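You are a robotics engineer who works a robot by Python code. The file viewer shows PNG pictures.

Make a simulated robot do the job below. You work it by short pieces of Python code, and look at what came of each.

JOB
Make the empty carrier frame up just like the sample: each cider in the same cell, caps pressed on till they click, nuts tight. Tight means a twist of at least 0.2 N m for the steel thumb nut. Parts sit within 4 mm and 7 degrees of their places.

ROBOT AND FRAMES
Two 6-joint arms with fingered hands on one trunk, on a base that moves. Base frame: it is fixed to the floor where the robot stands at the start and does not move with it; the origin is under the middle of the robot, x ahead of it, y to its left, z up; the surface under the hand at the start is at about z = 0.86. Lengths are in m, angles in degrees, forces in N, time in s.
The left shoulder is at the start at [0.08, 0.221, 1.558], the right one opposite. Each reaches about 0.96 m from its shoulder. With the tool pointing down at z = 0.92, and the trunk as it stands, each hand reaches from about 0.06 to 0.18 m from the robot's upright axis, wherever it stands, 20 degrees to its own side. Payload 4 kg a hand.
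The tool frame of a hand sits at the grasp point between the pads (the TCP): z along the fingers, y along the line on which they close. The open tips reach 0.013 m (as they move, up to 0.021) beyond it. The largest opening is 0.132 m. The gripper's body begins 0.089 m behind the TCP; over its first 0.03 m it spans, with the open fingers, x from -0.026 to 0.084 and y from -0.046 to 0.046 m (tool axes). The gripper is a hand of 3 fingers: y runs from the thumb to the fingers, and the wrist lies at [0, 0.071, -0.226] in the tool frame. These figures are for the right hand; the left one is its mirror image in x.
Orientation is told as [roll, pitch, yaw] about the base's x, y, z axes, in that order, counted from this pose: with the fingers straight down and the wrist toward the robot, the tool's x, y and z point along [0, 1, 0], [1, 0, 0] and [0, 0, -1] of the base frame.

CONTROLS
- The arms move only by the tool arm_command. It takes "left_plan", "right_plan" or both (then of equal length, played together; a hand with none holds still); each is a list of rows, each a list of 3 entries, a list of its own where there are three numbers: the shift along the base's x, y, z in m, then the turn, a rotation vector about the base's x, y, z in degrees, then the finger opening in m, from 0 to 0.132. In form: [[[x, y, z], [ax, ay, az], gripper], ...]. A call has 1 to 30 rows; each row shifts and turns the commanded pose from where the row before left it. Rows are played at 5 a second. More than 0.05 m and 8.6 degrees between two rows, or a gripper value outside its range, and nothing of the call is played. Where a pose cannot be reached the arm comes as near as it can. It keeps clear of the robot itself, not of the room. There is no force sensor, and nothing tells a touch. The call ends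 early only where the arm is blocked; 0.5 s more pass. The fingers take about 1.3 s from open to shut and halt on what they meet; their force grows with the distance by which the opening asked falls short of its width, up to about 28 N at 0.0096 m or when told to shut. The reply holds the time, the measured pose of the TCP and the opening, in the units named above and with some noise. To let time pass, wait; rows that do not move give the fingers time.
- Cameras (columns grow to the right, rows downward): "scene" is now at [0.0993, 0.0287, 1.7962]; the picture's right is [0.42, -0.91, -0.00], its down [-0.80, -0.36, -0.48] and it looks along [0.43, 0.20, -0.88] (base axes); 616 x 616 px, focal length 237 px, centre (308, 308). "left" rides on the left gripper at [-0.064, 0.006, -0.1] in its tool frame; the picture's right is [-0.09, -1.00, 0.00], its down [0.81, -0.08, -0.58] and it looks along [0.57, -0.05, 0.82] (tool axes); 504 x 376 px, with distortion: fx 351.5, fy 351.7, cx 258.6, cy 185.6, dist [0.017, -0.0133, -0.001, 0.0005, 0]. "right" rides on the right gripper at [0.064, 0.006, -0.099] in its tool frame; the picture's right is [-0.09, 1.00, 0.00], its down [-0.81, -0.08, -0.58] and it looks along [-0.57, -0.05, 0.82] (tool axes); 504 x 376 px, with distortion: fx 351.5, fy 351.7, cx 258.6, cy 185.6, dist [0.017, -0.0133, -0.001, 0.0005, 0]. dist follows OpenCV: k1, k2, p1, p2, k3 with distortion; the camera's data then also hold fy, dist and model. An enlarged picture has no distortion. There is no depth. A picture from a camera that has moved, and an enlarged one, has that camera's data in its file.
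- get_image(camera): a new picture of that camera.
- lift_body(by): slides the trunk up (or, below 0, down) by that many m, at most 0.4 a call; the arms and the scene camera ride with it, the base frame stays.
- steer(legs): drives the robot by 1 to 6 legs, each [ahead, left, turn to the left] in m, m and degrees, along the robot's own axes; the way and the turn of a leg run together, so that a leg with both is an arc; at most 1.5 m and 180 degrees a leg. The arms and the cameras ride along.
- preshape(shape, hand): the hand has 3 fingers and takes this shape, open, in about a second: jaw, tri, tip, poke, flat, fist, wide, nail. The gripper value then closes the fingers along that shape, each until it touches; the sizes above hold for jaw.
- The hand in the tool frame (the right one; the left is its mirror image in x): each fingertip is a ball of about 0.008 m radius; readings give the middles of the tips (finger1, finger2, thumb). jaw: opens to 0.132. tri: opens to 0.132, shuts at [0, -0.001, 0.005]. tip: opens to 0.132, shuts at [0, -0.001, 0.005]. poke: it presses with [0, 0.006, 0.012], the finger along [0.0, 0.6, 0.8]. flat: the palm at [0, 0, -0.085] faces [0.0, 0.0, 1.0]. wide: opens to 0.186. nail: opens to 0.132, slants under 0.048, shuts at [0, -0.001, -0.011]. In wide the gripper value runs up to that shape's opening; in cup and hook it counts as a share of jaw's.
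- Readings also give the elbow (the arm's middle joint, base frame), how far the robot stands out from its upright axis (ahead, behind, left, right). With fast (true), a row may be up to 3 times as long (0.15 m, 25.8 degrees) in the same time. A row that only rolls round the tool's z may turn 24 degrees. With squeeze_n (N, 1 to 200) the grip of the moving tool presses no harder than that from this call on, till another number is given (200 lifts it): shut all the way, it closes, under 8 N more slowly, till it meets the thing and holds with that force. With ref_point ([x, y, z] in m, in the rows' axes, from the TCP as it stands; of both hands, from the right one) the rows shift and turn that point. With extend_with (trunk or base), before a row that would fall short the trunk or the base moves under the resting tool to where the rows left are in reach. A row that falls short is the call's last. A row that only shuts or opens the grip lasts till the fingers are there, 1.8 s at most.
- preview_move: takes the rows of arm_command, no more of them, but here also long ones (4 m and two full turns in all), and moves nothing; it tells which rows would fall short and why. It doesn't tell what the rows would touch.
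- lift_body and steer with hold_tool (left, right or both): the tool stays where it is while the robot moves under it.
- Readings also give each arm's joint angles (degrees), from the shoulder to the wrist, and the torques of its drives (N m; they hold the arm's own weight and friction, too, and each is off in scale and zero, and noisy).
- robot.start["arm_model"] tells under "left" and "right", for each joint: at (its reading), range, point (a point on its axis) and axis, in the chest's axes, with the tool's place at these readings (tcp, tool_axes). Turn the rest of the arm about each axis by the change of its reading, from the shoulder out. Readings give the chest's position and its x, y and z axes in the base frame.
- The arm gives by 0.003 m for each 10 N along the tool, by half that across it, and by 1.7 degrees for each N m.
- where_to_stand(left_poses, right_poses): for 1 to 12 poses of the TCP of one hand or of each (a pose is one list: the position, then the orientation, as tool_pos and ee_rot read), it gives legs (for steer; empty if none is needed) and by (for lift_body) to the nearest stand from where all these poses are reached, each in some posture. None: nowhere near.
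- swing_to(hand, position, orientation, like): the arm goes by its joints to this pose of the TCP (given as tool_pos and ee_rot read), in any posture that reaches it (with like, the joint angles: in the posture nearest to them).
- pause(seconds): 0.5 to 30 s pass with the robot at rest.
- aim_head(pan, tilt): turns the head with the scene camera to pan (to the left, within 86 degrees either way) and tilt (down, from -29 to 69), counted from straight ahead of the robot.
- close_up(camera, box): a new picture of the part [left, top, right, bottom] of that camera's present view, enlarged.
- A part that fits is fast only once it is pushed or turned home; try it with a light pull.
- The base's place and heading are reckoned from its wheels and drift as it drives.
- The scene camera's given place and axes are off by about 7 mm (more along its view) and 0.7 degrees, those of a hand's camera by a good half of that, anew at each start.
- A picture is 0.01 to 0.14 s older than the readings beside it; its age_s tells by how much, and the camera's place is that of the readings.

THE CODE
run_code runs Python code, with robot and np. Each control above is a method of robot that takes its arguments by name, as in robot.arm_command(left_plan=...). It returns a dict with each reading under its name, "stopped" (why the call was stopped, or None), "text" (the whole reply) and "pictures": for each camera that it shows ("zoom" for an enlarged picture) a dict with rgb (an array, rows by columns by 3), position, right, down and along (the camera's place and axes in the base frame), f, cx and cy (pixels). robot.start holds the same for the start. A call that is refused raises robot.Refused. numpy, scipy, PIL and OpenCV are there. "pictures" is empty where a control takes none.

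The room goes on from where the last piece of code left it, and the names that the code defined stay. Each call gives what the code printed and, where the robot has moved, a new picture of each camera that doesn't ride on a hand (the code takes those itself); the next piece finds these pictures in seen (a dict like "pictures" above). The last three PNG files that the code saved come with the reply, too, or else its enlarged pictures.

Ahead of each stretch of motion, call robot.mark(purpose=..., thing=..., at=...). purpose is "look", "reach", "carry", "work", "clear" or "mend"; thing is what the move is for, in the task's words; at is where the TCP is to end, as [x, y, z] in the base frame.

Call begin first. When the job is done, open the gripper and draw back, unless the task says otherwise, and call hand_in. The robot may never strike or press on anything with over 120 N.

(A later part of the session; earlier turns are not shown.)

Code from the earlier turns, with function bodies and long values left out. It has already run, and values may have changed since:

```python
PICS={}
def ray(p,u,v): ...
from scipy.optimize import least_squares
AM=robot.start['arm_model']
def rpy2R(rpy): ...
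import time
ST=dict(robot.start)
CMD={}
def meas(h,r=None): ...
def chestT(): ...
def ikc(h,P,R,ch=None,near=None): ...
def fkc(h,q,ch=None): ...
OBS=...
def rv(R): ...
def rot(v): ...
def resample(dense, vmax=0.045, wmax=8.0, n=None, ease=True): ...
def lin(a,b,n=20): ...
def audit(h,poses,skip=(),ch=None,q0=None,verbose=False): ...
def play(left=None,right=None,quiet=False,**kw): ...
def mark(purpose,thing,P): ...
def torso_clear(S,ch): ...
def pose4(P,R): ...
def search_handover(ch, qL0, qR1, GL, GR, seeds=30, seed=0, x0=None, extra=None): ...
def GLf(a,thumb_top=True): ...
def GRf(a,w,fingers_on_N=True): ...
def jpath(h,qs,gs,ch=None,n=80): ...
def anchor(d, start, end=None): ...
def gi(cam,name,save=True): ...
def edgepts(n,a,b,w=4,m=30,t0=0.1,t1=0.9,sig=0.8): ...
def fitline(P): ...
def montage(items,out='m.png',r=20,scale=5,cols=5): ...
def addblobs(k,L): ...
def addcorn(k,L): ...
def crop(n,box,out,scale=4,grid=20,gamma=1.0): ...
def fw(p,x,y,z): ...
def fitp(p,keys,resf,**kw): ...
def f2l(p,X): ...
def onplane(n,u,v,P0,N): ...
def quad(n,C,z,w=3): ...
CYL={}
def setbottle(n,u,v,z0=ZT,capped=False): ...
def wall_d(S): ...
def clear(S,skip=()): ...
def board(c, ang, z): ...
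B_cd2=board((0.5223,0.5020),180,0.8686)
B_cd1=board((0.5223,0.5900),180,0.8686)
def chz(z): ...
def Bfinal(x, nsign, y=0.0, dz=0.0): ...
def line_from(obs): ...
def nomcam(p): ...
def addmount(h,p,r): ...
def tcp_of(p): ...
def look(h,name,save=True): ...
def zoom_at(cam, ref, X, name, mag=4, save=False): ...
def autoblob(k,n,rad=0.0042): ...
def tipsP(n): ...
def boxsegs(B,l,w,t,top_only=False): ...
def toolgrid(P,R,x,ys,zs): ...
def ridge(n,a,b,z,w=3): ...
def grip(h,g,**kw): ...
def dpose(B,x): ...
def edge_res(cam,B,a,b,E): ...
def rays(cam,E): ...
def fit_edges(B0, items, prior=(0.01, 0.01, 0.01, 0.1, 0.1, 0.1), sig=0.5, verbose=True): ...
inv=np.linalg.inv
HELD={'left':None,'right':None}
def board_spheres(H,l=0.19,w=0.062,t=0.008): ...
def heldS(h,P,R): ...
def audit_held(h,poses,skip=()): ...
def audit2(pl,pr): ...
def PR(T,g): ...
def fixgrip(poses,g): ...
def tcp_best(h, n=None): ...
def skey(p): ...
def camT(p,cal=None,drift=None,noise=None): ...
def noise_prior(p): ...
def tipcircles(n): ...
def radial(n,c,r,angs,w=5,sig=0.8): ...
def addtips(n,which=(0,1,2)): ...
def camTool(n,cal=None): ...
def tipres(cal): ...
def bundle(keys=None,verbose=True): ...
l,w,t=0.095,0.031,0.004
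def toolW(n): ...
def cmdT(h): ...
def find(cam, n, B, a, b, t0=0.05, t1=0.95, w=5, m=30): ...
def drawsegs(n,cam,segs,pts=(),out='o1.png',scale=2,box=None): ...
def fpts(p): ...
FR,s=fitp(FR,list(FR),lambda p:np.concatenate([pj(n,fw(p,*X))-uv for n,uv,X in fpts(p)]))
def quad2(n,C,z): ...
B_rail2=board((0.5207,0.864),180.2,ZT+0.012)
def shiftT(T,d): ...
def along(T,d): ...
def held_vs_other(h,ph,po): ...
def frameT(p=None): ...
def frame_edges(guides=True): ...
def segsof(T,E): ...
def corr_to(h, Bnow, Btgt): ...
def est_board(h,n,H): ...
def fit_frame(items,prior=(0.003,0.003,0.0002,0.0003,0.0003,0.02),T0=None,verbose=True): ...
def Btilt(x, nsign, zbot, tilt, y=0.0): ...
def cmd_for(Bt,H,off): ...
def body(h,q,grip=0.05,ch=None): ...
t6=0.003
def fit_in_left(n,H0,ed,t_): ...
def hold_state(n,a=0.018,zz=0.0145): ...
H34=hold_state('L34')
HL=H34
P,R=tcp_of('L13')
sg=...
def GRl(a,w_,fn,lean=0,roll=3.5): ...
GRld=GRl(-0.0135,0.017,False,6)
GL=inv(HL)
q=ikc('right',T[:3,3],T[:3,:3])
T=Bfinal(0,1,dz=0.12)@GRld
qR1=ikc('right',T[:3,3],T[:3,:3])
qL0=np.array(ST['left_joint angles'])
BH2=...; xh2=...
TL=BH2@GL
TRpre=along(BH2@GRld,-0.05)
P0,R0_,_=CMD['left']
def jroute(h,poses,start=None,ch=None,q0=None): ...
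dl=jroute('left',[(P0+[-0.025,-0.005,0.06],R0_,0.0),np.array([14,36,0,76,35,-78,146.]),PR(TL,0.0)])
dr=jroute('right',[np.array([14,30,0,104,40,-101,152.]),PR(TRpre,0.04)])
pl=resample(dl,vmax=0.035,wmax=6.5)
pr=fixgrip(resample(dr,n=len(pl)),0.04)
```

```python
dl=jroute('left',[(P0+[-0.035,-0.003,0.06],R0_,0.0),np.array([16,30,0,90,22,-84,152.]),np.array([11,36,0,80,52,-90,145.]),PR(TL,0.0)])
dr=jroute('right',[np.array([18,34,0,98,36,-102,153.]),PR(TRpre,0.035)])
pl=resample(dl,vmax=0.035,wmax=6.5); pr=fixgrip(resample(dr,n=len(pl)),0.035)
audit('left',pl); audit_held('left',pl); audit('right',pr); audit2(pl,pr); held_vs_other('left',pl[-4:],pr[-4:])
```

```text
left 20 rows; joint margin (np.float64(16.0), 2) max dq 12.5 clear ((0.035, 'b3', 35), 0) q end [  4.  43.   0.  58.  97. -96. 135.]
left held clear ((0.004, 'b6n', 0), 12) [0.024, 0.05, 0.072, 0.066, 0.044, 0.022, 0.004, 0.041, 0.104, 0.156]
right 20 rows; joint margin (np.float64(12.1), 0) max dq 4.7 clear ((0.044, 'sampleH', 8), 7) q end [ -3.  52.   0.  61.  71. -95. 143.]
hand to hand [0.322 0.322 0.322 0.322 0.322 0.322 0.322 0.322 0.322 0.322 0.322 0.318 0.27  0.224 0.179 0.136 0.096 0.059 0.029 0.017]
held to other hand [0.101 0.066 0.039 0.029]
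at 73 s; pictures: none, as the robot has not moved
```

```python
def dists(S,skip=()):
    D=[]
    for n,(lo,hi) in OBS.items():
        if n not in skip: D.append((np.linalg.norm(np.maximum(np.maximum(np.array(lo)-S[:,:3],S[:,:3]-np.array(hi)),0),axis=1)-S[:,3]).min())
    C=np.array([v for k,v in CYL.items() if k not in skip])
    if len(C): D+=list((np.hypot(np.maximum(np.hypot(S[None,:,0]-C[:,0,None],S[None,:,1]-C[:,1,None])-C[:,2,None],0),np.maximum(S[None,:,2]-C[:,4,None],0))-S[None,:,3]).min(1))
    if 'frame' not in skip: D.append(wall_d(S).min())
    return np.array(D)
def wall_d(S):
    p=FR; d=S[:,:3]-[p['cu'],p['cv'],p['z0']]; c,s=np.cos(p['psi']),np.sin(p['psi']); ax=np.abs(c*d[:,0]+s*d[:,1]); y=-s*d[:,0]+c*d[:,1]; z=d[:,2]
    dy=np.maximum(np.abs(np.abs(y)-p['Li']-p['tw']/2)-p['tw']/2,0); n=np.array([p['H']-p['hs'],p['D']-p['Dt']]); n/=np.linalg.norm(n)
    d2=np.max([ax-p['D'],z-p['H']-0.024,(ax-p['D'])*n[0]+(z-p['hs'])*n[1],0*z],0)
    return np.hypot(d2,dy)-S[:,3]
def bend(h,qa,qb,g=0.05,want=0.04,skip=(),ch=None,n=16,other=None,mm=6):
    # smooth joint path qa->qb, bent where clearance needs it; gives the list of joint vectors
    ts=np.linspace(0,1,n+1); idx=[0,1,3,4,5,6]; basis=np.array([np.sin(np.pi*ts),np.sin(2*np.pi*ts),np.sin(3*np.pi*ts)]).T; rg=np.array(AM[h]['range'])[idx]
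    def Q(x):
        q=qa+(qb-qa)*ts[:,None]; q[:,idx]+=basis@x.reshape(3,6); return q
    def dd(q):
        S=body(h,q,g,ch)
        if HELD[h] is not None: P,R,_=fkc(h,q,ch); S=np.r_[S,heldS(h,P,R)]
        d=dists(S,skip); d=np.r_[d,torso_clear(S[:42],ch or chestT())+0.015]
        if other is not None: d=np.r_[d,(np.linalg.norm(S[9:,None,:3]-other[None,:,:3],axis=2)-S[9:,None,3]-other[None,:,3]).min()]
        return d
    da,db=dd(qa),dd(qb); need=np.array([np.minimum(want,np.minimum(da+0.25*t_,db+0.25*(1-t_))) for t_ in ts])
    def f(x):
        q=Q(x); r=[(x.reshape(3,6)*np.array([1,2,3])[:,None]).ravel()/8]
        for i in range(1,n): r.append(np.maximum(need[i]-dd(q[i]),0)/0.0015); r.append(np.maximum(mm-np.minimum(q[i,idx]-rg[:,0],rg[:,1]-q[i,idx]),0)*(min(ts[i],1-ts[i])*4))
        return np.concatenate(r)
    x=np.zeros(18)
    if np.abs(f(x)).max()>0.5: x=least_squares(f,x,max_nfev=14,diff_step=None,x_scale=5).x
    return list(Q(x))
def route(h,goal,pre=(),post=(),start=None,q0=None,ch=None,**kw):
    # straight through the poses of pre, bent joint path to post[0] (or the goal), straight on to the goal
    start=start or tuple(CMD[h]); d=[start]
    for p in pre: d+=lin(d[-1],p,10)[1:]
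    tail=list(post)+[goal]; qa=ikc(h,d[-1][0],d[-1][1],ch,near=np.array(ST[h+'_joint angles']) if q0 is None else q0); qb=ikc(h,tail[0][0],tail[0][1],ch); assert qb is not None,'out of reach'
    qs=bend(h,qa,qb,g=max(d[-1][2],tail[0][2],0.02),ch=ch,**kw)
    d+=anchor(jpath(h,qs,np.linspace(d[-1][2],tail[0][2],len(qs)),ch),d[-1],tail[0])[1:]
    for p in tail[1:]: d+=lin(d[-1],p,10)[1:]
    return d
t0=time.time()
dl=route('left',PR(TL,0.0),pre=[(P0+[-0.012,0,0.03],R0_,0.0)],want=0.045)
dr=route('right',PR(TRpre,0.035),want=0.05); print(time.time()-t0)
pl=resample(dl,vmax=0.035,wmax=6.5); pr=fixgrip(resample(dr,n=len(pl)),0.035)
audit('left',pl); audit_held('left',pl); audit('right',pr); audit2(pl,pr); held_vs_other('left',pl[-4:],pr[-4:]); print(np.round([p[0] for p in pl[::2]],3).tolist())
```

```text
10.02050518989563
left 21 rows; joint margin (np.float64(12.0), 11) max dq 7.2 clear ((0.038, 'b3', 35), 0) q end [  4.  43.   0.  58.  97. -96. 135.]
left held clear ((0.02, 'b3', 15), 0) [0.02, 0.045, 0.044, 0.045, 0.051, 0.048, 0.052, 0.062, 0.091, 0.127, 0.162]
right 21 rows; joint margin (np.float64(12.4), 0) max dq 4.8 clear ((0.05, 'sampleH', 8), 7) q end [ -3.  52.   0.  61.  71. -95. 143.]
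hand to hand [0.322 0.322 0.322 0.322 0.322 0.322 0.322 0.322 0.322 0.322 0.322 0.322 0.281 0.235 0.194 0.156 0.121 0.085 0.049 0.022 0.017]
held to other hand [0.08  0.045 0.026 0.029]
[[0.814, 0.601, 0.922], [0.787, 0.585, 0.952], [0.758, 0.549, 0.973], [0.729, 0.5, 0.993], [0.701, 0.445, 1.012], [0.682, 0.387, 1.036], [0.69, 0.334, 1.07], [0.72, 0.301, 1.11], [0.75, 0.279, 1.152], [0.745, 0.253, 1.174], [0.71, 0.234, 1.166]]
at 73 s; pictures: none, as the robot has not moved
```

```python
mark('carry','long divider',TL[:3,3])
r=play(left=pl,right=pr); look('left','L35',False); look('right','R35',False)
gi('scene','S35',False); zoom_at('scene','S35',BH2[:3,3],'S35z',mag=7)
def est_tool(h,n):
    Tm=toolW(n); Pm,Rm=meas(h,PICS[n]['ST']); Tm[:3,3]=(Tm[:3,3]+Pm)/2; Tm[:3,:3]=rot(rv(Rm@Tm[:3,:3].T)/2)@Tm[:3,:3]; return Tm
B=est_tool('left','L35')@HL; HRp=inv(est_tool('right','R35'))@B; print(HRp)
drawsegs('R35',camTool('R35'),boxsegs(HRp,0.19,0.062,0.006),out='o1.png',scale=2); drawsegs('S35z',camT('S35z'),boxsegs(B,0.19,0.062,0.006),out='o2.png',scale=1.3);
```

```text
left P [0.7113 0.2344 1.1665] rpy [ 50.4  44.2 122.9] err mm [0.9 0.9 0.7] rot [-0.2  0.2  0.3] grip 0.0445 q [3.9, 41.6, 0.0, 61.2, 97.1, -95.9, 137.0] tq [-0.75, 16.64, 0.47, 6.39, 1.31, 0.02, 0.23]
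right P [0.7537 0.184  1.1945] rpy [ -31.2   24.2 -115.4] err mm [0.4 2.4 0.9] rot [ 0.1 -0.2 -0.1] grip 0.0347 q [-2.8, 51.0, 0.0, 64.0, 70.9, -95.3, 144.6] tq [-3.44, 16.38, -0.39, 7.55, 0.71, 0.23, 0.02]
L35 tcp [0.711  0.2344 1.1669] err mm [0.6 0.8 1.1] rot [-0.21  0.21  0.21]
R35 tcp [0.7545 0.184  1.1936] err mm [ 1.2  2.3 -0. ] rot [ 0.19 -0.05 -0.1 ]
[[-0.994   0.1091  0.0005 -0.0153]
 [ 0.0052  0.0519 -0.9986  0.0006]
 [-0.109  -0.9927 -0.0522  0.0643]
 [ 0.      0.      0.      1.    ]]
at 78 s; pictures: scene, o1.png, o2.png
```

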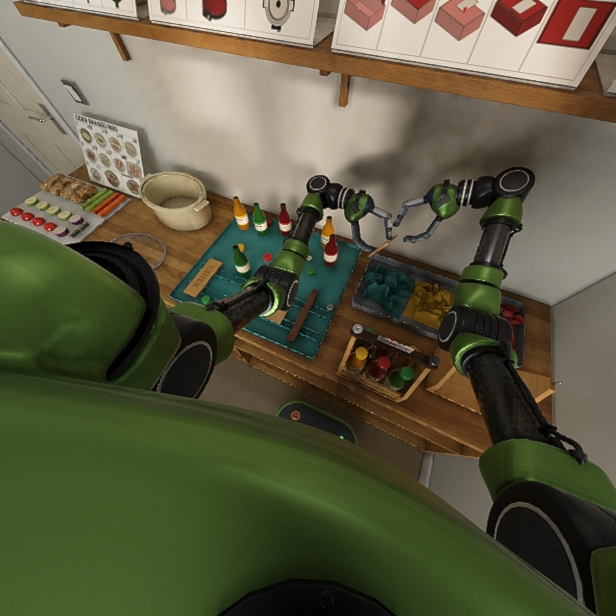

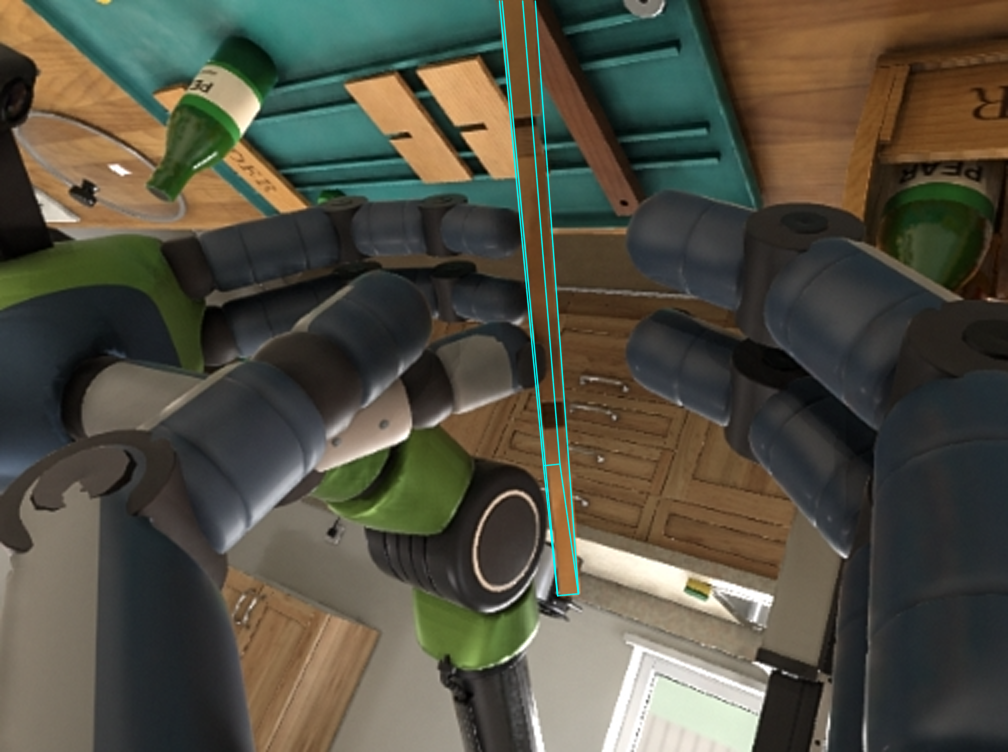

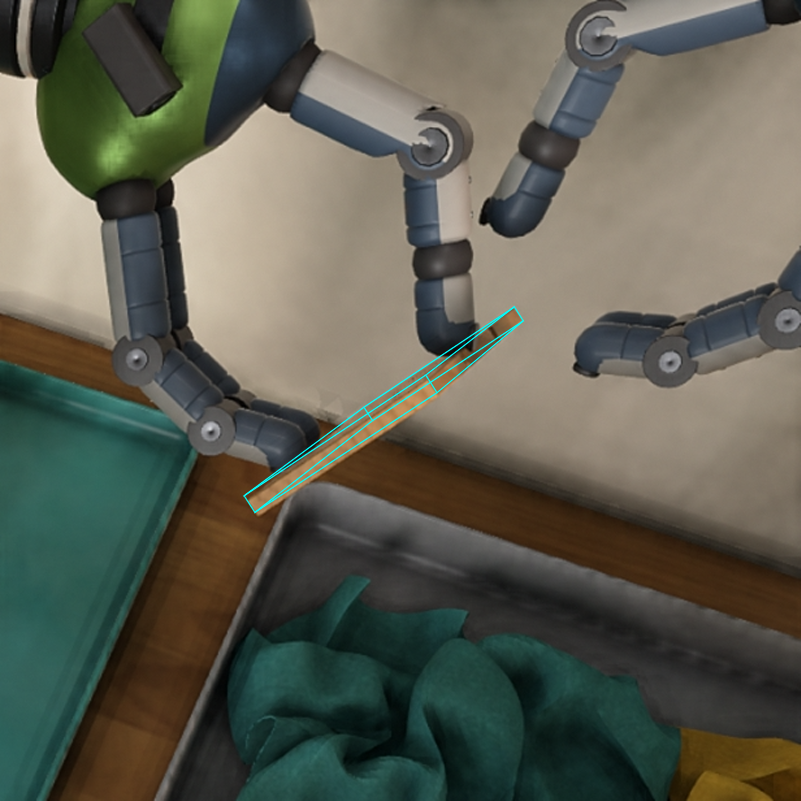

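```python
tgt=cmdT('right')@HRp@GRld@pose4([0,-0.0003,0],np.eye(3))
pr=fixgrip(resample(lin(CMD['right'],PR(tgt,0.028)),vmax=0.02),0.028); audit2([tuple(CMD['left'])],pr)
mark('reach','long divider',tgt[:3,3])
r=play(right=pr); look('right','R36',False)
drawsegs('R36',camTool('R36'),boxsegs(inv(GRld),0.19,0.062,0.006),out='o1.png',scale=2);
```

```text
hand to hand [0.014 0.01  0.008 0.007]
right P [0.7387 0.2086 1.155 ] rpy [ -31.7   23.6 -115.2] err mm [ 1.4  1.4 -0.1] rot [0.1 0.2 0. ] grip 0.0273 q [-5.2, 47.0, 0.0, 65.0, 69.8, -93.0, 142.9] tq [-3.28, 14.78, -0.32, 7.5, 0.78, 0.17, -0.01]
R36 tcp [0.7402 0.2084 1.1544] err mm [ 2.9  1.2 -0.7] rot [0.06 0.15 0.01]
at 79 s; pictures: scene, o1.png
```

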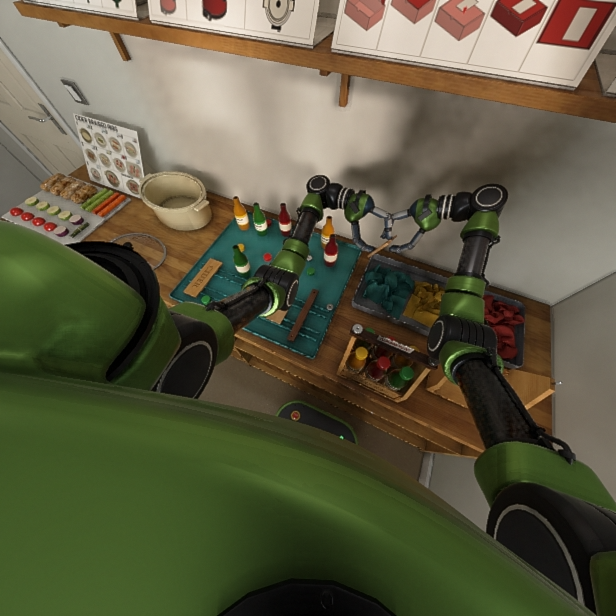

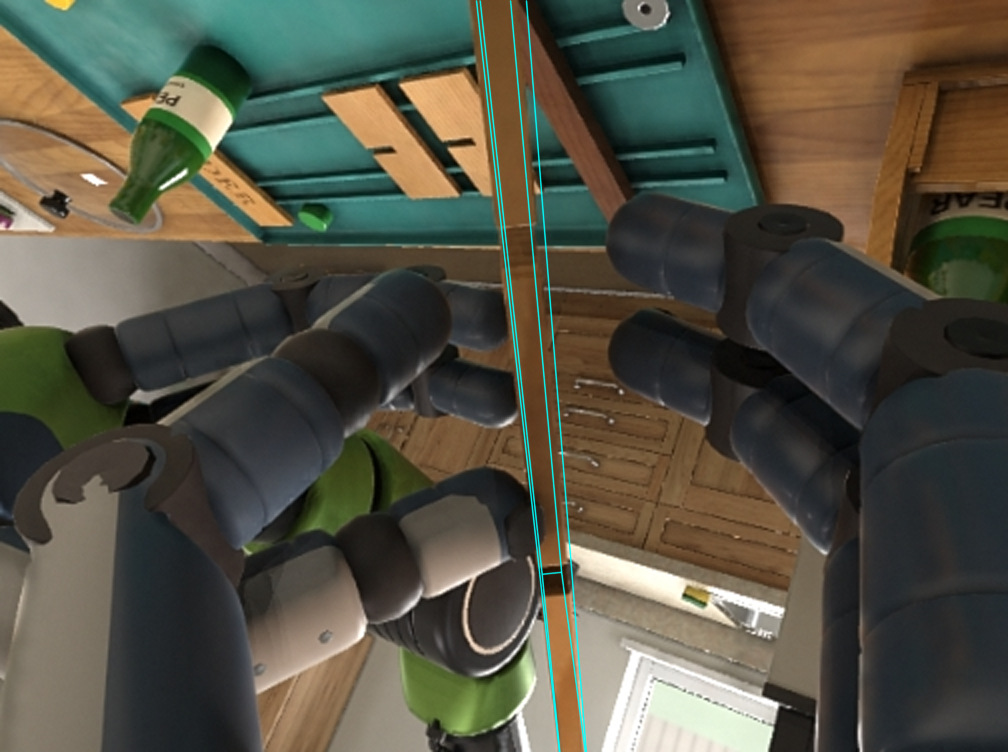

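```python
grip('right',0.0,squeeze_n=200)
mark('clear','long divider',CMD['left'][0])
grip('left',0.074); HELD['left']=None
look('right','R37',False); look('left','L37'); gi('scene','S37',False); zoom_at('scene','S37',BH2[:3,3],'S37z',mag=9)
B=est_tool('right','R37')@inv(GRld)
drawsegs('R37',camTool('R37'),boxsegs(inv(GRld),0.19,0.062,0.006),out='o1.png',scale=2); drawsegs('S37z',camT('S37z'),boxsegs(B,0.19,0.062,0.006),out='o2.png',scale=2,box=(130,170,480,470));
```

```text
clock 81.2 grip 0.0002 [[0.012, 0.0085, 0.0049], [-0.0118, 0.0083, 0.0058], [-0.0002, -0.0086, 0.0037]]
clock 82.1 grip 0.0742 [[-0.0123, 0.0448, 0.0052], [0.0125, 0.0443, 0.0044], [0.0005, -0.0462, 0.0044]]
R37 tcp [0.739  0.2079 1.1548] err mm [ 1.7  0.7 -0.3] rot [0.1  0.22 0.02]
L37 tcp [0.7112 0.2347 1.1668] err mm [0.7 1.2 1. ] rot [-0.19  0.26  0.21]
at 82 s; pictures: scene, L37.png, o1.png, o2.png
```

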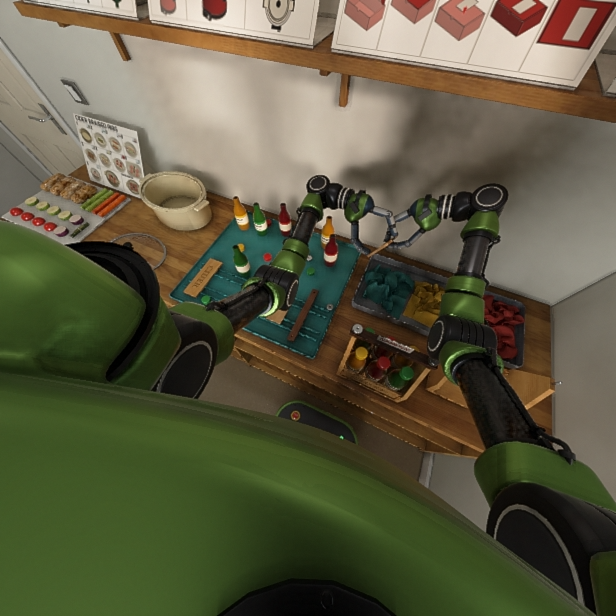

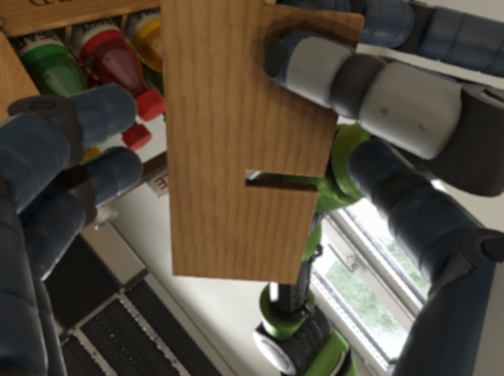

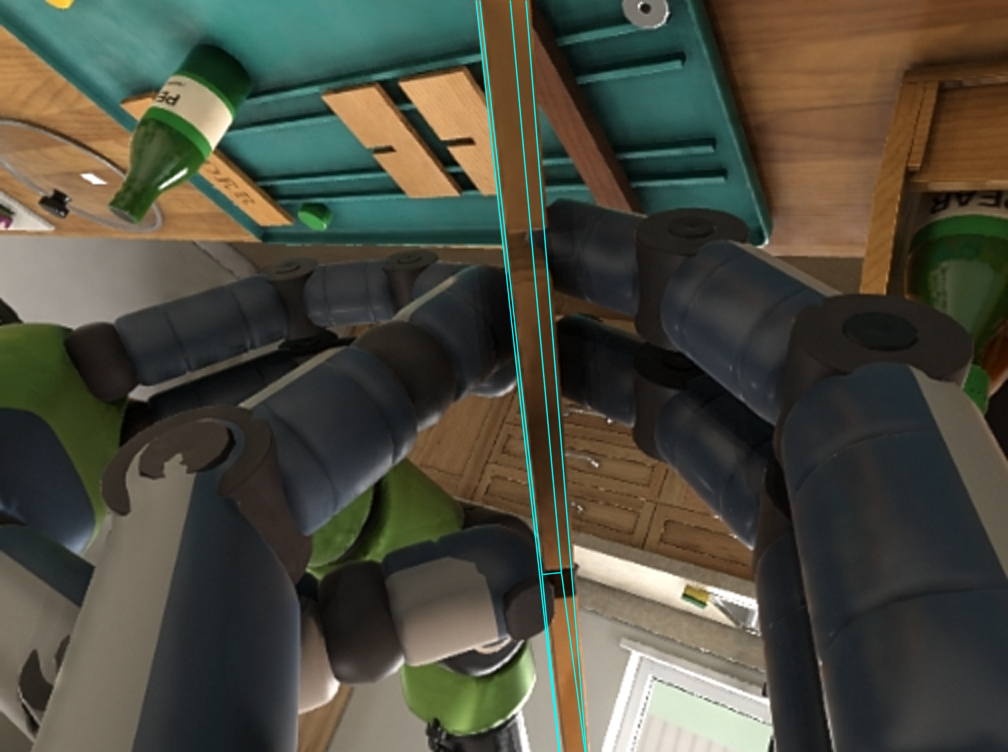

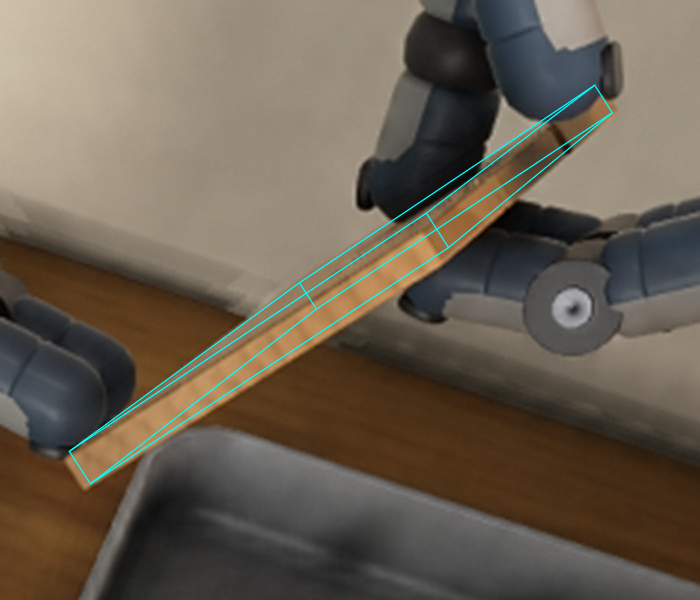

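```python
def camE(n):
    # hand camera placed by the best estimate of its tool pose
    h=PICS[n]['cam']; T=est_tool(h,n); c=camTool(n); q=dict(c); q.update(position=(T@np.r_[c['position'],1])[:3],**{k:T[:3,:3]@c[k] for k in('right','down','along')}); return q
cL,cR,cS=camE('L37'),camE('R37'),camT('S37z')
def S2(x,y): return (130+x/2-0.25,170+y/2-0.25)
it=[(cL,(-l,-w,t6),(l,-w,t6),edgepts('L37',(160,0),(173,275))),(cL,(-l,w,t6),(l,w,t6),np.r_[edgepts('L37',(363,15),(357,48),m=8),edgepts('L37',(318,192),(300,283))]),(cL,(l,-w,t6),(l,w,t6),edgepts('L37',(173,275),(298,283))),
 (cS,(l,-w,-t6),(l,w,-t6),edgepts('S37z',S2(87,490),S2(400,288),3)),(cS,(l,-w,t6),(l,-w,-t6),edgepts('S37z',S2(66,461),S2(86,490),3,m=8)),(cS,(-l,w,-t6),(l,w,-t6),edgepts('S37z',S2(616,110),S2(520,195),3,m=15)),
 find(cR,'R37',B,(-l,w,t6),(l,w,t6),0.15,0.28,4),find(cR,'R37',B,(-l,w,-t6),(l,w,-t6),0.72,0.85,4),find(cR,'R37',B,(-l,w,t6),(l,w,t6),0.78,0.87,4)]
Bf=fit_edges(B,it,prior=(0.003,0.003,0.003,0.05,0.02,0.03)); HR=inv(est_tool('right','R37'))@Bf; print(HR, rv(HR[:3,:3]@GRf(0,0,False)[:3,:3]))
HELD['right']=board_spheres(HR,t=0.006)
drawsegs('R37',camTool('R37'),boxsegs(HR,0.19,0.062,0.006),out='o1.png',scale=2,box=(180,0,340,376))
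# second rail: both faces are lettered, so either handover will do
for tt in(True,False):
  for a in(0.008,-0.008):
    T=B_rail2@GLf(a,tt); q=ikc('left',T[:3,3]+[0,0,0.005],T[:3,:3]); print(tt,a,None if q is None else np.round(q))
```

```text
shift mm [ 1.9  0.2 -0.3] turn [-0.15  0.26 -0.69] sd [0.2 0.1 0.1] [0.17 0.05 0.08] res px [0.32, 0.47, 0.19, 0.62, 0.15, 1.12, 0.6, 0.68, 0.09]
[[-0.9957  0.0925 -0.0043 -0.0171]
 [ 0.0102  0.0634 -0.9979 -0.0003]
 [-0.0921 -0.9937 -0.0641  0.015 ]
 [ 0.      0.      0.      1.    ]] [ 3.6615 -5.3002 -0.4138]
True 0.008 [  55.   48.    0.   29.   23. -110.   37.]
True -0.008 None
False 0.008 [  46.   22.    0.   74.  -29.  -68. -132.]
False -0.008 [  45.   24.    0.   71.  -30.  -67. -130.]
at 82 s; pictures: o1.png
```

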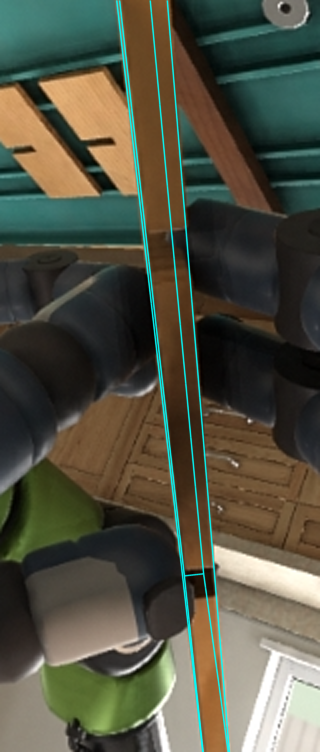

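```python
qLnow=np.array(ST['left_joint angles']); ex=lambda B:300*max(0,B[2,3]-1.15)+1000*max(0,0.6-B[0,3])
SOL={}
for tt,fn,aR in((True,False,0.042),(False,False,0.05),(False,True,-0.045)):
    T=B_rail2@GLf(0.008,tt); q=ikc('left',T[:3,3]+[0,0,0.005],T[:3,:3])
    T2=Bfinal(-0.067,-1 if fn else 1,dz=0.11)@GRf(aR,0.018,fn); q1=ikc('right',T2[:3,3],T2[:3,:3]); print('thumb on top',tt,'fingers on N',fn,'travel to pick',round(np.linalg.norm(q-qLnow)))
    SOL[tt,fn]=search_handover(chestT(),q,q1,GLf(0.008,tt),GRf(aR,0.018,fn),seeds=4,extra=ex)
for nm,Bq in(('cd1',B_cd1),('cd2',B_cd2)):
    for tt in(True,False):
        T=Bq@GLf(0.0,tt); q=ikc('left',[T[0,3],T[1,3],0.881],T[:3,:3]); print(nm,tt,None if q is None else np.round(q))
for y in(0.033,-0.033):
    for yaw in(90,270):
        for z in(0.92,0.99):
            q=ikc('right',fw(FR,0,y,z-FR['z0']),rpy2R([0,0,yaw-1.6])); print('frame',y,yaw,z,None if q is None else np.round(q))
```

```text
thumb on top True fingers on N False travel to pick 139
235 pos [0.6211 0.0684 1.15  ] L [-0.92  0.28 -0.29] W [-0.35 -0.2   0.92] N [0.2  0.94 0.28] aa 0.029
     [-12.  26.   0.  74. 114. -97.  86.] 18 0.071 0.092
     [   1.   11.    0.  135.   52. -103.  129.] 12 0.057 0.04
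273 pos [0.8323 0.3136 1.15  ] L [-0.99  0.01 -0.12] W [-0.11 -0.54  0.83] N [-0.06  0.84  0.54] aa 0.029
     [  11.   59.    0.   26.   96. -103.   79.] 12 0.07 0.259
     [-14.  48.   0.  65.  68. -82. 109.] 33 0.045 0.187
275 pos [0.8346 0.2864 1.1499] L [-0.94 -0.14 -0.3 ] W [-0.25 -0.3   0.92] N [-0.22  0.94  0.25] aa 0.029
     [   9.   54.    0.   24.  112. -103.   63.] 12 0.086 0.241
     [-16.  48.   0.  71.  52. -91. 103.] 24 0.045 0.184
thumb on top False fingers on N False travel to pick 302
192 pos [0.6824 0.0253 1.15  ] L [-0.77  0.55 -0.32] W [-0.46 -0.14  0.88] N [0.44 0.82 0.36] aa 0.033
     [ -19.   45.    0.   66.   32. -100. -102.] 15 0.073 0.17
     [  2.  11.   0. 131.  42. -88. 132.] 16 0.049 0.04
226 pos [0.6897 0.3543 1.1447] L [-0.84  0.14 -0.53] W [-0.53 -0.03  0.84] N [0.11 0.99 0.1 ] aa 0.033
     [  17.   28.    0.   85.   53. -102. -113.] 13 0.104 0.146
     [-41.  25.   0. 107.  11. -78. 130.] 37 0.045 0.04
233 pos [0.6757 0.3044 1.1224] L [-0.87  0.21 -0.45] W [-0.42  0.16  0.89] N [ 0.26  0.96 -0.05] aa 0.033
     [  12.   29.    0.   74.   59. -103. -115.] 12 0.089 0.144
     [-41.  26.   0. 106.   3. -88. 137.] 27 0.045 0.043
thumb on top False fingers on N True travel to pick 302
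295 pos [0.6673 0.5769 1.0939] L [-0.64  0.74 -0.2 ] W [-0.76 -0.58  0.29] N [0.1  0.34 0.94] aa 0.03
     [  23.   31.    0.   97.    3. -103. -158.] 12 0.126 0.171
     [-51.  35.   0.  75. -16. -79.   5.] 36 0.045 0.049
296 pos [0.6841 0.5889 1.0851] L [-0.67  0.73 -0.12] W [-0.72 -0.6   0.35] N [0.18 0.33 0.93] aa 0.03
     [  22.   36.    0.   88.   -0. -103. -159.] 12 0.121 0.192
     [-49.  40.   0.  67. -10. -79.   4.] 36 0.045 0.071
296 pos [0.7036 0.5253 1.1372] L [-0.52  0.8  -0.29] W [-0.86 -0.47  0.21] N [0.03 0.36 0.93] aa 0.03
     [  19.   35.    0.   98.    8. -102. -157.] 13 0.117 0.18
     [-49.  34.   0.  83. -24. -83.   6.] 32 0.045 0.051
cd1 True [  34.   10.    0.   92.   38. -120.   71.]
cd1 False [  16.    1.    0.  103.  -38.  -90. -110.]
cd2 True [  23.    3.    0.  100.   41. -114.   81.]
cd2 False [   3.   -1.    0.  105.  -41.  -99. -101.]
frame 0.033 90 0.92 [   9.    1.    0.  109.  -41. -100. -108.]
frame 0.033 90 0.99 [   9.    4.    0.  117.  -43. -109. -116.]
frame 0.033 270 0.92 [  28.    7.    0.  102.   42. -121.   82.]
frame 0.033 270 0.99 [  28.   10.    0.  110.   48. -129.   92.]
frame -0.033 90 0.92 [  18.    3.    0.  107.  -38.  -94. -115.]
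frame -0.033 90 0.99 [  18.    6.    0.  115.  -39. -103. -123.]
frame -0.033 270 0.92 [  36.   12.    0.   95.   41. -125.   74.]
frame -0.033 270 0.99 [  36.   15.    0.  103.   47. -133.   84.]
at 82 s; pictures: none, as the robot has not moved
```

```python
def Byaw(x,nsign,zbot,yaw,y=0.0):
    Bq=Bfinal(x,nsign,y,zbot-0.010); Bq[:3,:3]=rot([0,0,yaw])@Bq[:3,:3]; return Bq
OBS['railB']=([0.583,-0.285,0.86],[0.594,-0.095,0.936])
OFFR=np.array([0.0007,0.0004,0.0015])
Bpre=Byaw(0.05,1,0.19,13); Bin=Byaw(0.012,1,0.115,12); Bab=Byaw(0.0003,1,0.10,7)
dr=route('right',PR(cmd_for(Bab,HR,OFFR),0.0),pre=[PR(along(cmdT('right'),-0.03),0.0)],post=[PR(cmd_for(Bpre,HR,OFFR),0.0),PR(cmd_for(Bin,HR,OFFR),0.0)],want=0.035)
T=B_rail2@GLf(-0.008,False); Tl=shiftT(T,[0,0,0.10])
dl=route('left',PR(Tl,0.078),pre=[PR(along(cmdT('left'),-0.05),0.074)],want=0.05)
pr=resample(dr,vmax=0.035,wmax=6.5); pl=fixgrip(resample(dl),0.078)
audit('left',pl); audit('right',pr); audit_held('right',pr); audit2(pl[:8],pr[:8]); held_vs_other('right',pr[:6],pl[:6]); print(np.round([p[0] for p in pr[::2]],3).tolist()); print(np.round([p[0] for p in pl[::4]],3).tolist())
```

```text
left 39 rows; joint margin (np.float64(15.9), 1) max dq 7.8 clear ((0.043, 'b4n', 28), 34) q end [  45.   26.    0.   84.  -28.  -81. -138.]
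right 19 rows; joint margin (np.float64(10.1), 14) max dq 5.1 clear ((0.013, 'frame', 22), 18) q end [ 27.   3.   0. 124.  15. -92. 151.]
right held clear ((0.001, 'frame', 0), 18) [0.161, 0.153, 0.148, 0.146, 0.147, 0.151, 0.159, 0.166, 0.157, 0.138, 0.111, 0.083, 0.055, 0.03, 0.008, 0.004, 0.003, 0.002, 0.001]
hand to hand [0.009 0.044 0.088 0.137 0.189 0.242 0.298 0.322]
held to other hand [0.02  0.067 0.104 0.145 0.191 0.238]
[[0.743, 0.198, 1.169], [0.757, 0.136, 1.17], [0.761, 0.067, 1.162], [0.754, -0.001, 1.153], [0.733, -0.066, 1.142], [0.694, -0.121, 1.126], [0.642, -0.164, 1.11], [0.584, -0.201, 1.1], [0.548, -0.205, 1.047], [0.523, -0.205, 1.01]]
[[0.72, 0.251, 1.176], [0.787, 0.327, 1.146], [0.843, 0.414, 1.11], [0.869, 0.498, 1.083], [0.868, 0.567, 1.067], [0.851, 0.632, 1.067], [0.819, 0.703, 1.073], [0.764, 0.773, 1.063], [0.679, 0.826, 1.028], [0.572, 0.856, 0.987]]
at 82 s; pictures: none, as the robot has not moved
```

```python
Bin=Byaw(0.004,1,0.10,11)
dr=route('right',PR(cmd_for(Bin,HR,OFFR),0.0),pre=[PR(along(cmdT('right'),-0.03),0.0)],post=[PR(cmd_for(Bpre,HR,OFFR),0.0)],want=0.035)
pr=resample(dr,vmax=0.03,wmax=6); audit('right',pr); audit_held('right',pr)
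mark('carry','long divider',(Bfinal(0,1)@inv(HR))[:3,3])
r=play(left=pl,right=pr); look('right','R38',False); look('left','L38',False)
gi('scene','S38',False); zoom_at('scene','S38',fw(FR,0.0,0.02,0.1),'S38f',mag=6)
B=est_tool('right','R38')@HR; print(inv(frameT())@B)
drawsegs('S38f',camT('S38f'),segsof(frameT(),frame_edges())+boxsegs(B,0.19,0.062,0.006),out='o1.png',scale=1.6)
drawsegs('R38',camE('R38'),segsof(frameT(),frame_edges())+boxsegs(B,0.19,0.062,0.006),out='o2.png',scale=2)
drawsegs('L38',camE('L38'),boxsegs(B_rail2,0.19,0.062,0.008,True),out='o3.png',scale=1.5);
```

```text
right 22 rows; joint margin (np.float64(9.9), 17) max dq 4.3 clear ((0.014, 'frame', 22), 21) q end [ 27.   3.   0. 123.  17. -93. 148.]
right held clear ((0.002, 'frame', 0), 21) [0.162, 0.15, 0.146, 0.151, 0.167, 0.151, 0.109, 0.063, 0.02, 0.004, 0.003]
left P [0.5291 0.865  0.9772] rpy [  0.2   0.1 -89.7] err mm [0.4 1.  0.2] rot [ 0.1 -0.2  0.1] grip 0.0779 q [45.5, 25.7, 0.0, 85.1, -27.3, -80.9, -137.9] tq [-0.07, 13.5, 0.32, 6.51, -0.53, 0.16, 0.05]
right P [ 0.5289 -0.2026  1.0097] rpy [   5.2   -3.8 -171. ] err mm [0.8 2.  0.1] rot [0.1 0.2 0.2] grip 0.0001 q [27.6, 3.1, 0.0, 123.1, 17.6, -93.1, 147.4] tq [-2.66, 6.61, -0.38, 7.93, -0.03, 0.27, -0.08]
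R38 tcp [ 0.5282 -0.2025  1.0096] err mm [ 0.1  2.  -0.1] rot [0.16 0.   0.16]
L38 tcp [0.5292 0.8648 0.9766] err mm [ 0.5  0.7 -0.4] rot [ 0.02 -0.22  0.16]
[[-0.1938  0.0016  0.981   0.0036]
 [ 0.981  -0.0022  0.1938  0.0016]
 [ 0.0024  1.     -0.0012  0.1296]
 [ 0.      0.      0.      1.    ]]
at 92 s; pictures: scene, o1.png, o2.png, o3.png
```

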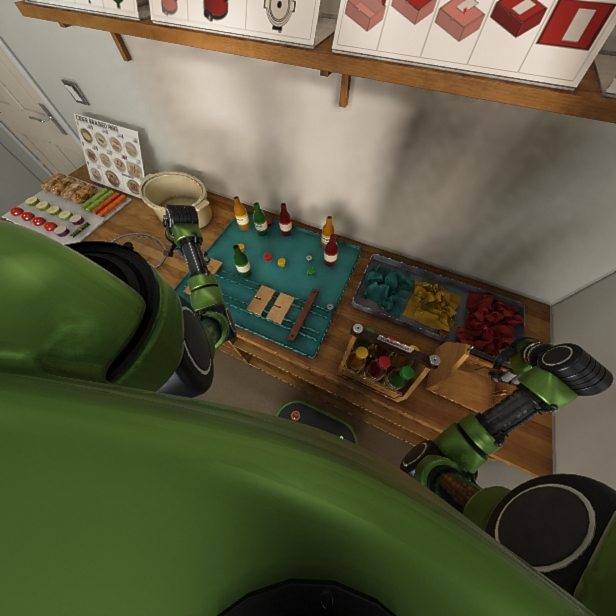

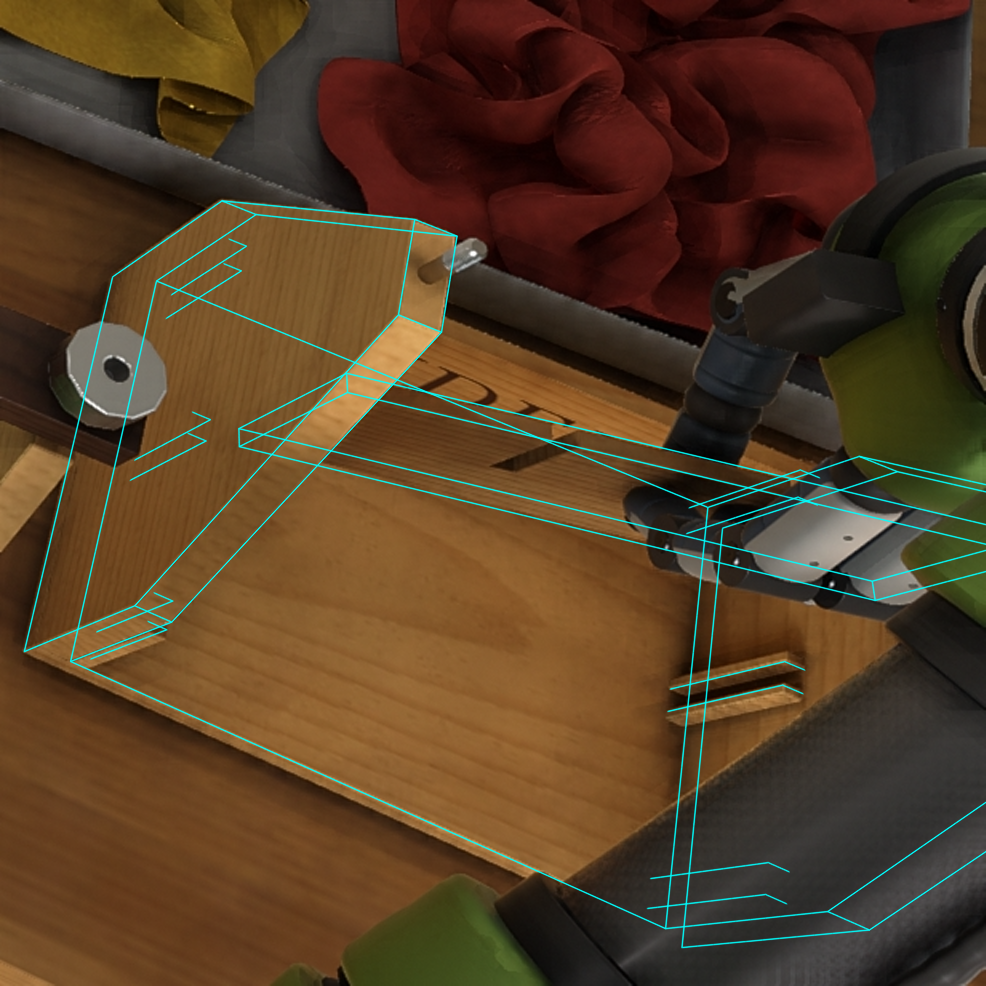

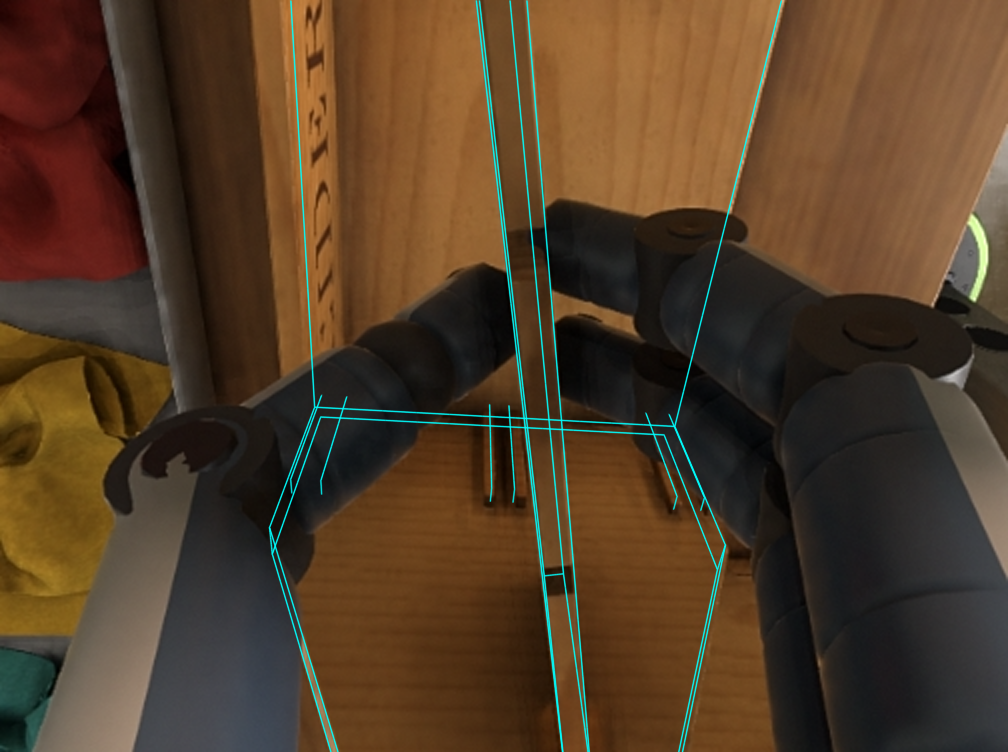

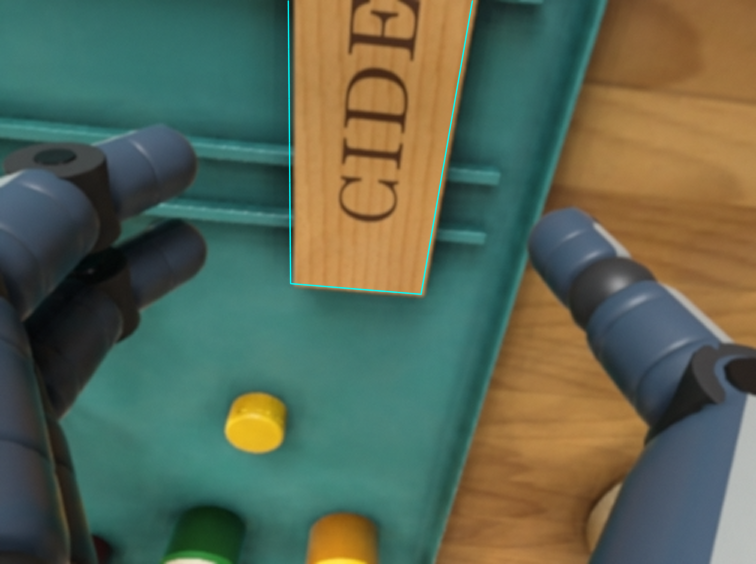

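```python
F=frameT(); zoom_at('right','R38',fw(FR,0,0.09,0.04),'R38g',mag=5); zoom_at('scene','S38',fw(FR,0.0,0.01,0.1),'S38b',mag=10)
def gam(n,g=0.6):
    PICS[n+'_']=dict(PICS[n]); PICS[n+'_']['rgb']=(255*(PICS[n]['rgb']/255.)**g).astype(np.uint8); return n+'_'
drawsegs(gam('R38g'),camE('R38g'),segsof(F,frame_edges()),out='o1.png',scale=2)
drawsegs(gam('S38b',0.8),camT('S38b'),boxsegs(B,0.19,0.062,0.006),out='o2.png',scale=2,box=(0,150,616,500));
```

```text
at 92 s; pictures: o1.png, o2.png
```

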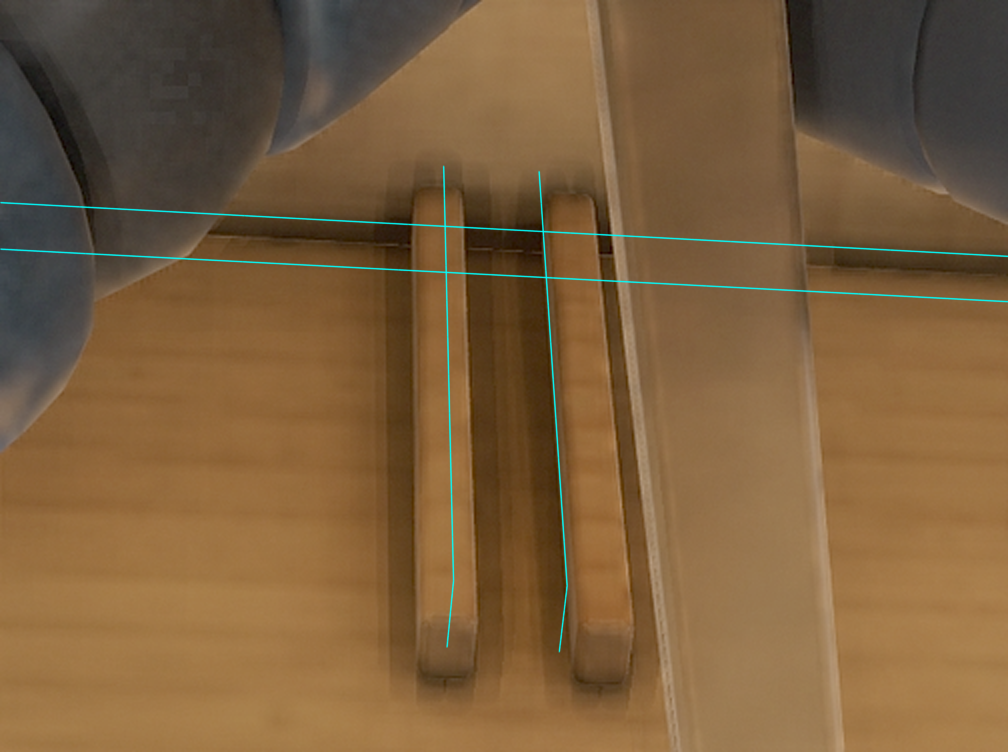

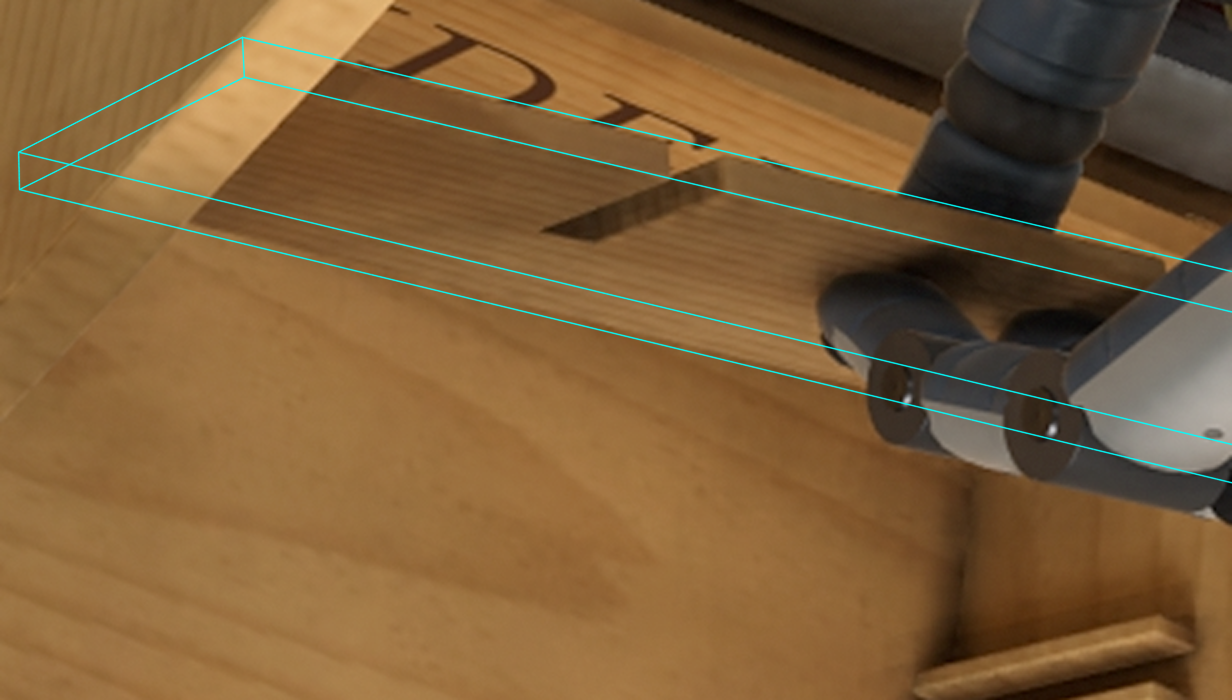

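```python
SLOTS=((0.067,0.0045),(0.0,0.0035),(-0.067,0.0045)); HG=0.064
p=FR; D,Li,Dt,H,hs,tf=[p[k] for k in('D','Li','Dt','H','hs','tf')]; Lo=Li+p['tw']; yg=Li-0.006
def h2(x,y): return (x/2-0.25,y/2-0.25)
nG='R38g_'; cg=camTool('R38g'); cr=camTool('R38'); TW=est_tool('right','R38'); F0=inv(TW)@F
G_it=[(cg,(0.0075,yg,tf),(0.0075,yg,HG),edgepts(nG,h2(414,200),h2(419,610),3)),(cg,(0.0035,yg,tf),(0.0035,yg,HG),edgepts(nG,h2(463,200),h2(476,610),3)),(cg,(-0.0035,Li,tf),(-0.0035,Li,HG),edgepts(nG,h2(545,260),h2(570,660),3)),(cg,(-0.0075,yg,tf),(-0.0075,yg,HG),edgepts(nG,h2(596,205),h2(632,615),3)),
 (cg,(0.03,Li,tf),(-0.03,Li,tf),np.r_[edgepts(nG,h2(220,236),h2(400,245),3,m=10),edgepts(nG,h2(820,265),h2(1000,274),3,m=10)]),
 find(cr,'R38',F0,(-D,Li,tf),(-D,-Li,tf),0.4,0.7,4)]
Ft=fit_edges(F0,G_it,prior=(0.002,0.002,0.001,0.003,0.003,0.003),sig=0.7)
print('guide top seen at',[(inv(Ft)@np.r_[(lambda o,d:o+d*(((Ft@[0,Li,0,1])[:3]-o)@Ft[:3,1])/(d@Ft[:3,1]))(*ray(cg,*h2(*uv))),1])[:3] for uv in((446,678),(600,684))])
# board in the hand: hand camera for place and yaw, scene for roll
cS=camT('S38b'); cSt=dict(cS); Ti=inv(TW); cSt.update(position=(Ti@np.r_[cS['position'],1])[:3],**{k:Ti[:3,:3]@cS[k] for k in('right','down','along')})
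def S2(x,y): return (x/2-0.25,150+y/2-0.25)
S_it=[(cSt,(-l,w,t6),(l,w,t6),np.r_[edgepts('S38b',S2(370,68),S2(660,140),3),edgepts('S38b',S2(730,155),S2(1150,256),3)]),(cSt,(-l,-w,-t6),(l,-w,-t6),edgepts('S38b',S2(200,225),S2(850,382),3))]
Hs=fit_edges(HR,S_it,prior=(0.0005,0.001,0.001,0.03,0.005,0.005)); print('scene roll',rv(Hs[:3,:3]@GRf(0,0,False)[:3,:3]))
R_it=[find(cr,'R38',HR,(-l,w,t6),(l,w,t6),0.15,0.28,3),find(cr,'R38',HR,(-l,w,-t6),(l,w,-t6),0.15,0.28,3),find(cr,'R38',HR,(-l,w,-t6),(l,w,-t6),0.48,0.62,3),find(cr,'R38',HR,(-l,w,t6),(l,w,t6),0.48,0.62,3),find(cr,'R38',HR,(-l,w,-t6),(l,w,-t6),0.72,0.87,3),find(cr,'R38',HR,(-l,w,t6),(l,w,t6),0.72,0.87,3)]
H0=HR.copy(); H0[:3,:3]=Hs[:3,:3]
Hh=fit_edges(H0,R_it,prior=(0.0005,0.0005,0.002,0.001,0.02,0.002)); print(Hh,rv(Hh[:3,:3]@GRf(0,0,False)[:3,:3]))
print('board in frame (hand cam)',inv(Ft)@Hh); print('board in frame (scene)',inv(F)@TW@Hs)
drawsegs(nG,cg,segsof(Ft,frame_edges())+boxsegs(Hh,0.19,0.062,0.006),out='o1.png',scale=2);
```

```text
shift mm [-0.3 -0.1  2.9] turn [0.2  0.03 0.26] sd [0.2 0.5 0.8] [0.26 0.1  0.12] res px [1.19, 0.37, 1.59, 0.61, 0.28, 0.12]
guide top seen at [array([0.0051, 0.0962, 0.0645]), array([-0.0057,  0.0962,  0.0645])]
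shift mm [-0.   0.1  0.3] turn [-1.52 -0.16  0.05] sd [0.5 0.9 0.4] [0.13 0.16 0.28] res px [0.28, 0.33]
scene roll [ 5.1727 -5.3579 -0.1807]
shift mm [ 0.  -0.5  0.9] turn [0.   0.11 0.05] sd [0.5 0.7 0.1] [0.06 0.05 0.13] res px [0.63, 1.06, 0.71, 0.86, 0.22, 0.26]
[[-0.9956  0.0942 -0.0008 -0.0171]
 [ 0.0093  0.0899 -0.9959 -0.0012]
 [-0.0937 -0.9915 -0.0904  0.0154]
 [ 0.      0.      0.      1.    ]] [ 5.1778 -5.3997 -0.2928]
board in frame (hand cam) [[-0.1885 -0.0246  0.9818  0.0047]
 [ 0.9821 -0.0053  0.1885  0.0023]
 [ 0.0005  0.9997  0.0251  0.1262]
 [ 0.      0.      0.      1.    ]]
board in frame (scene) [[-0.191  -0.0242  0.9813  0.0039]
 [ 0.9816 -0.0081  0.1909  0.0017]
 [ 0.0033  0.9997  0.0253  0.1297]
 [ 0.      0.      0.      1.    ]]
at 92 s; pictures: o1.png
```

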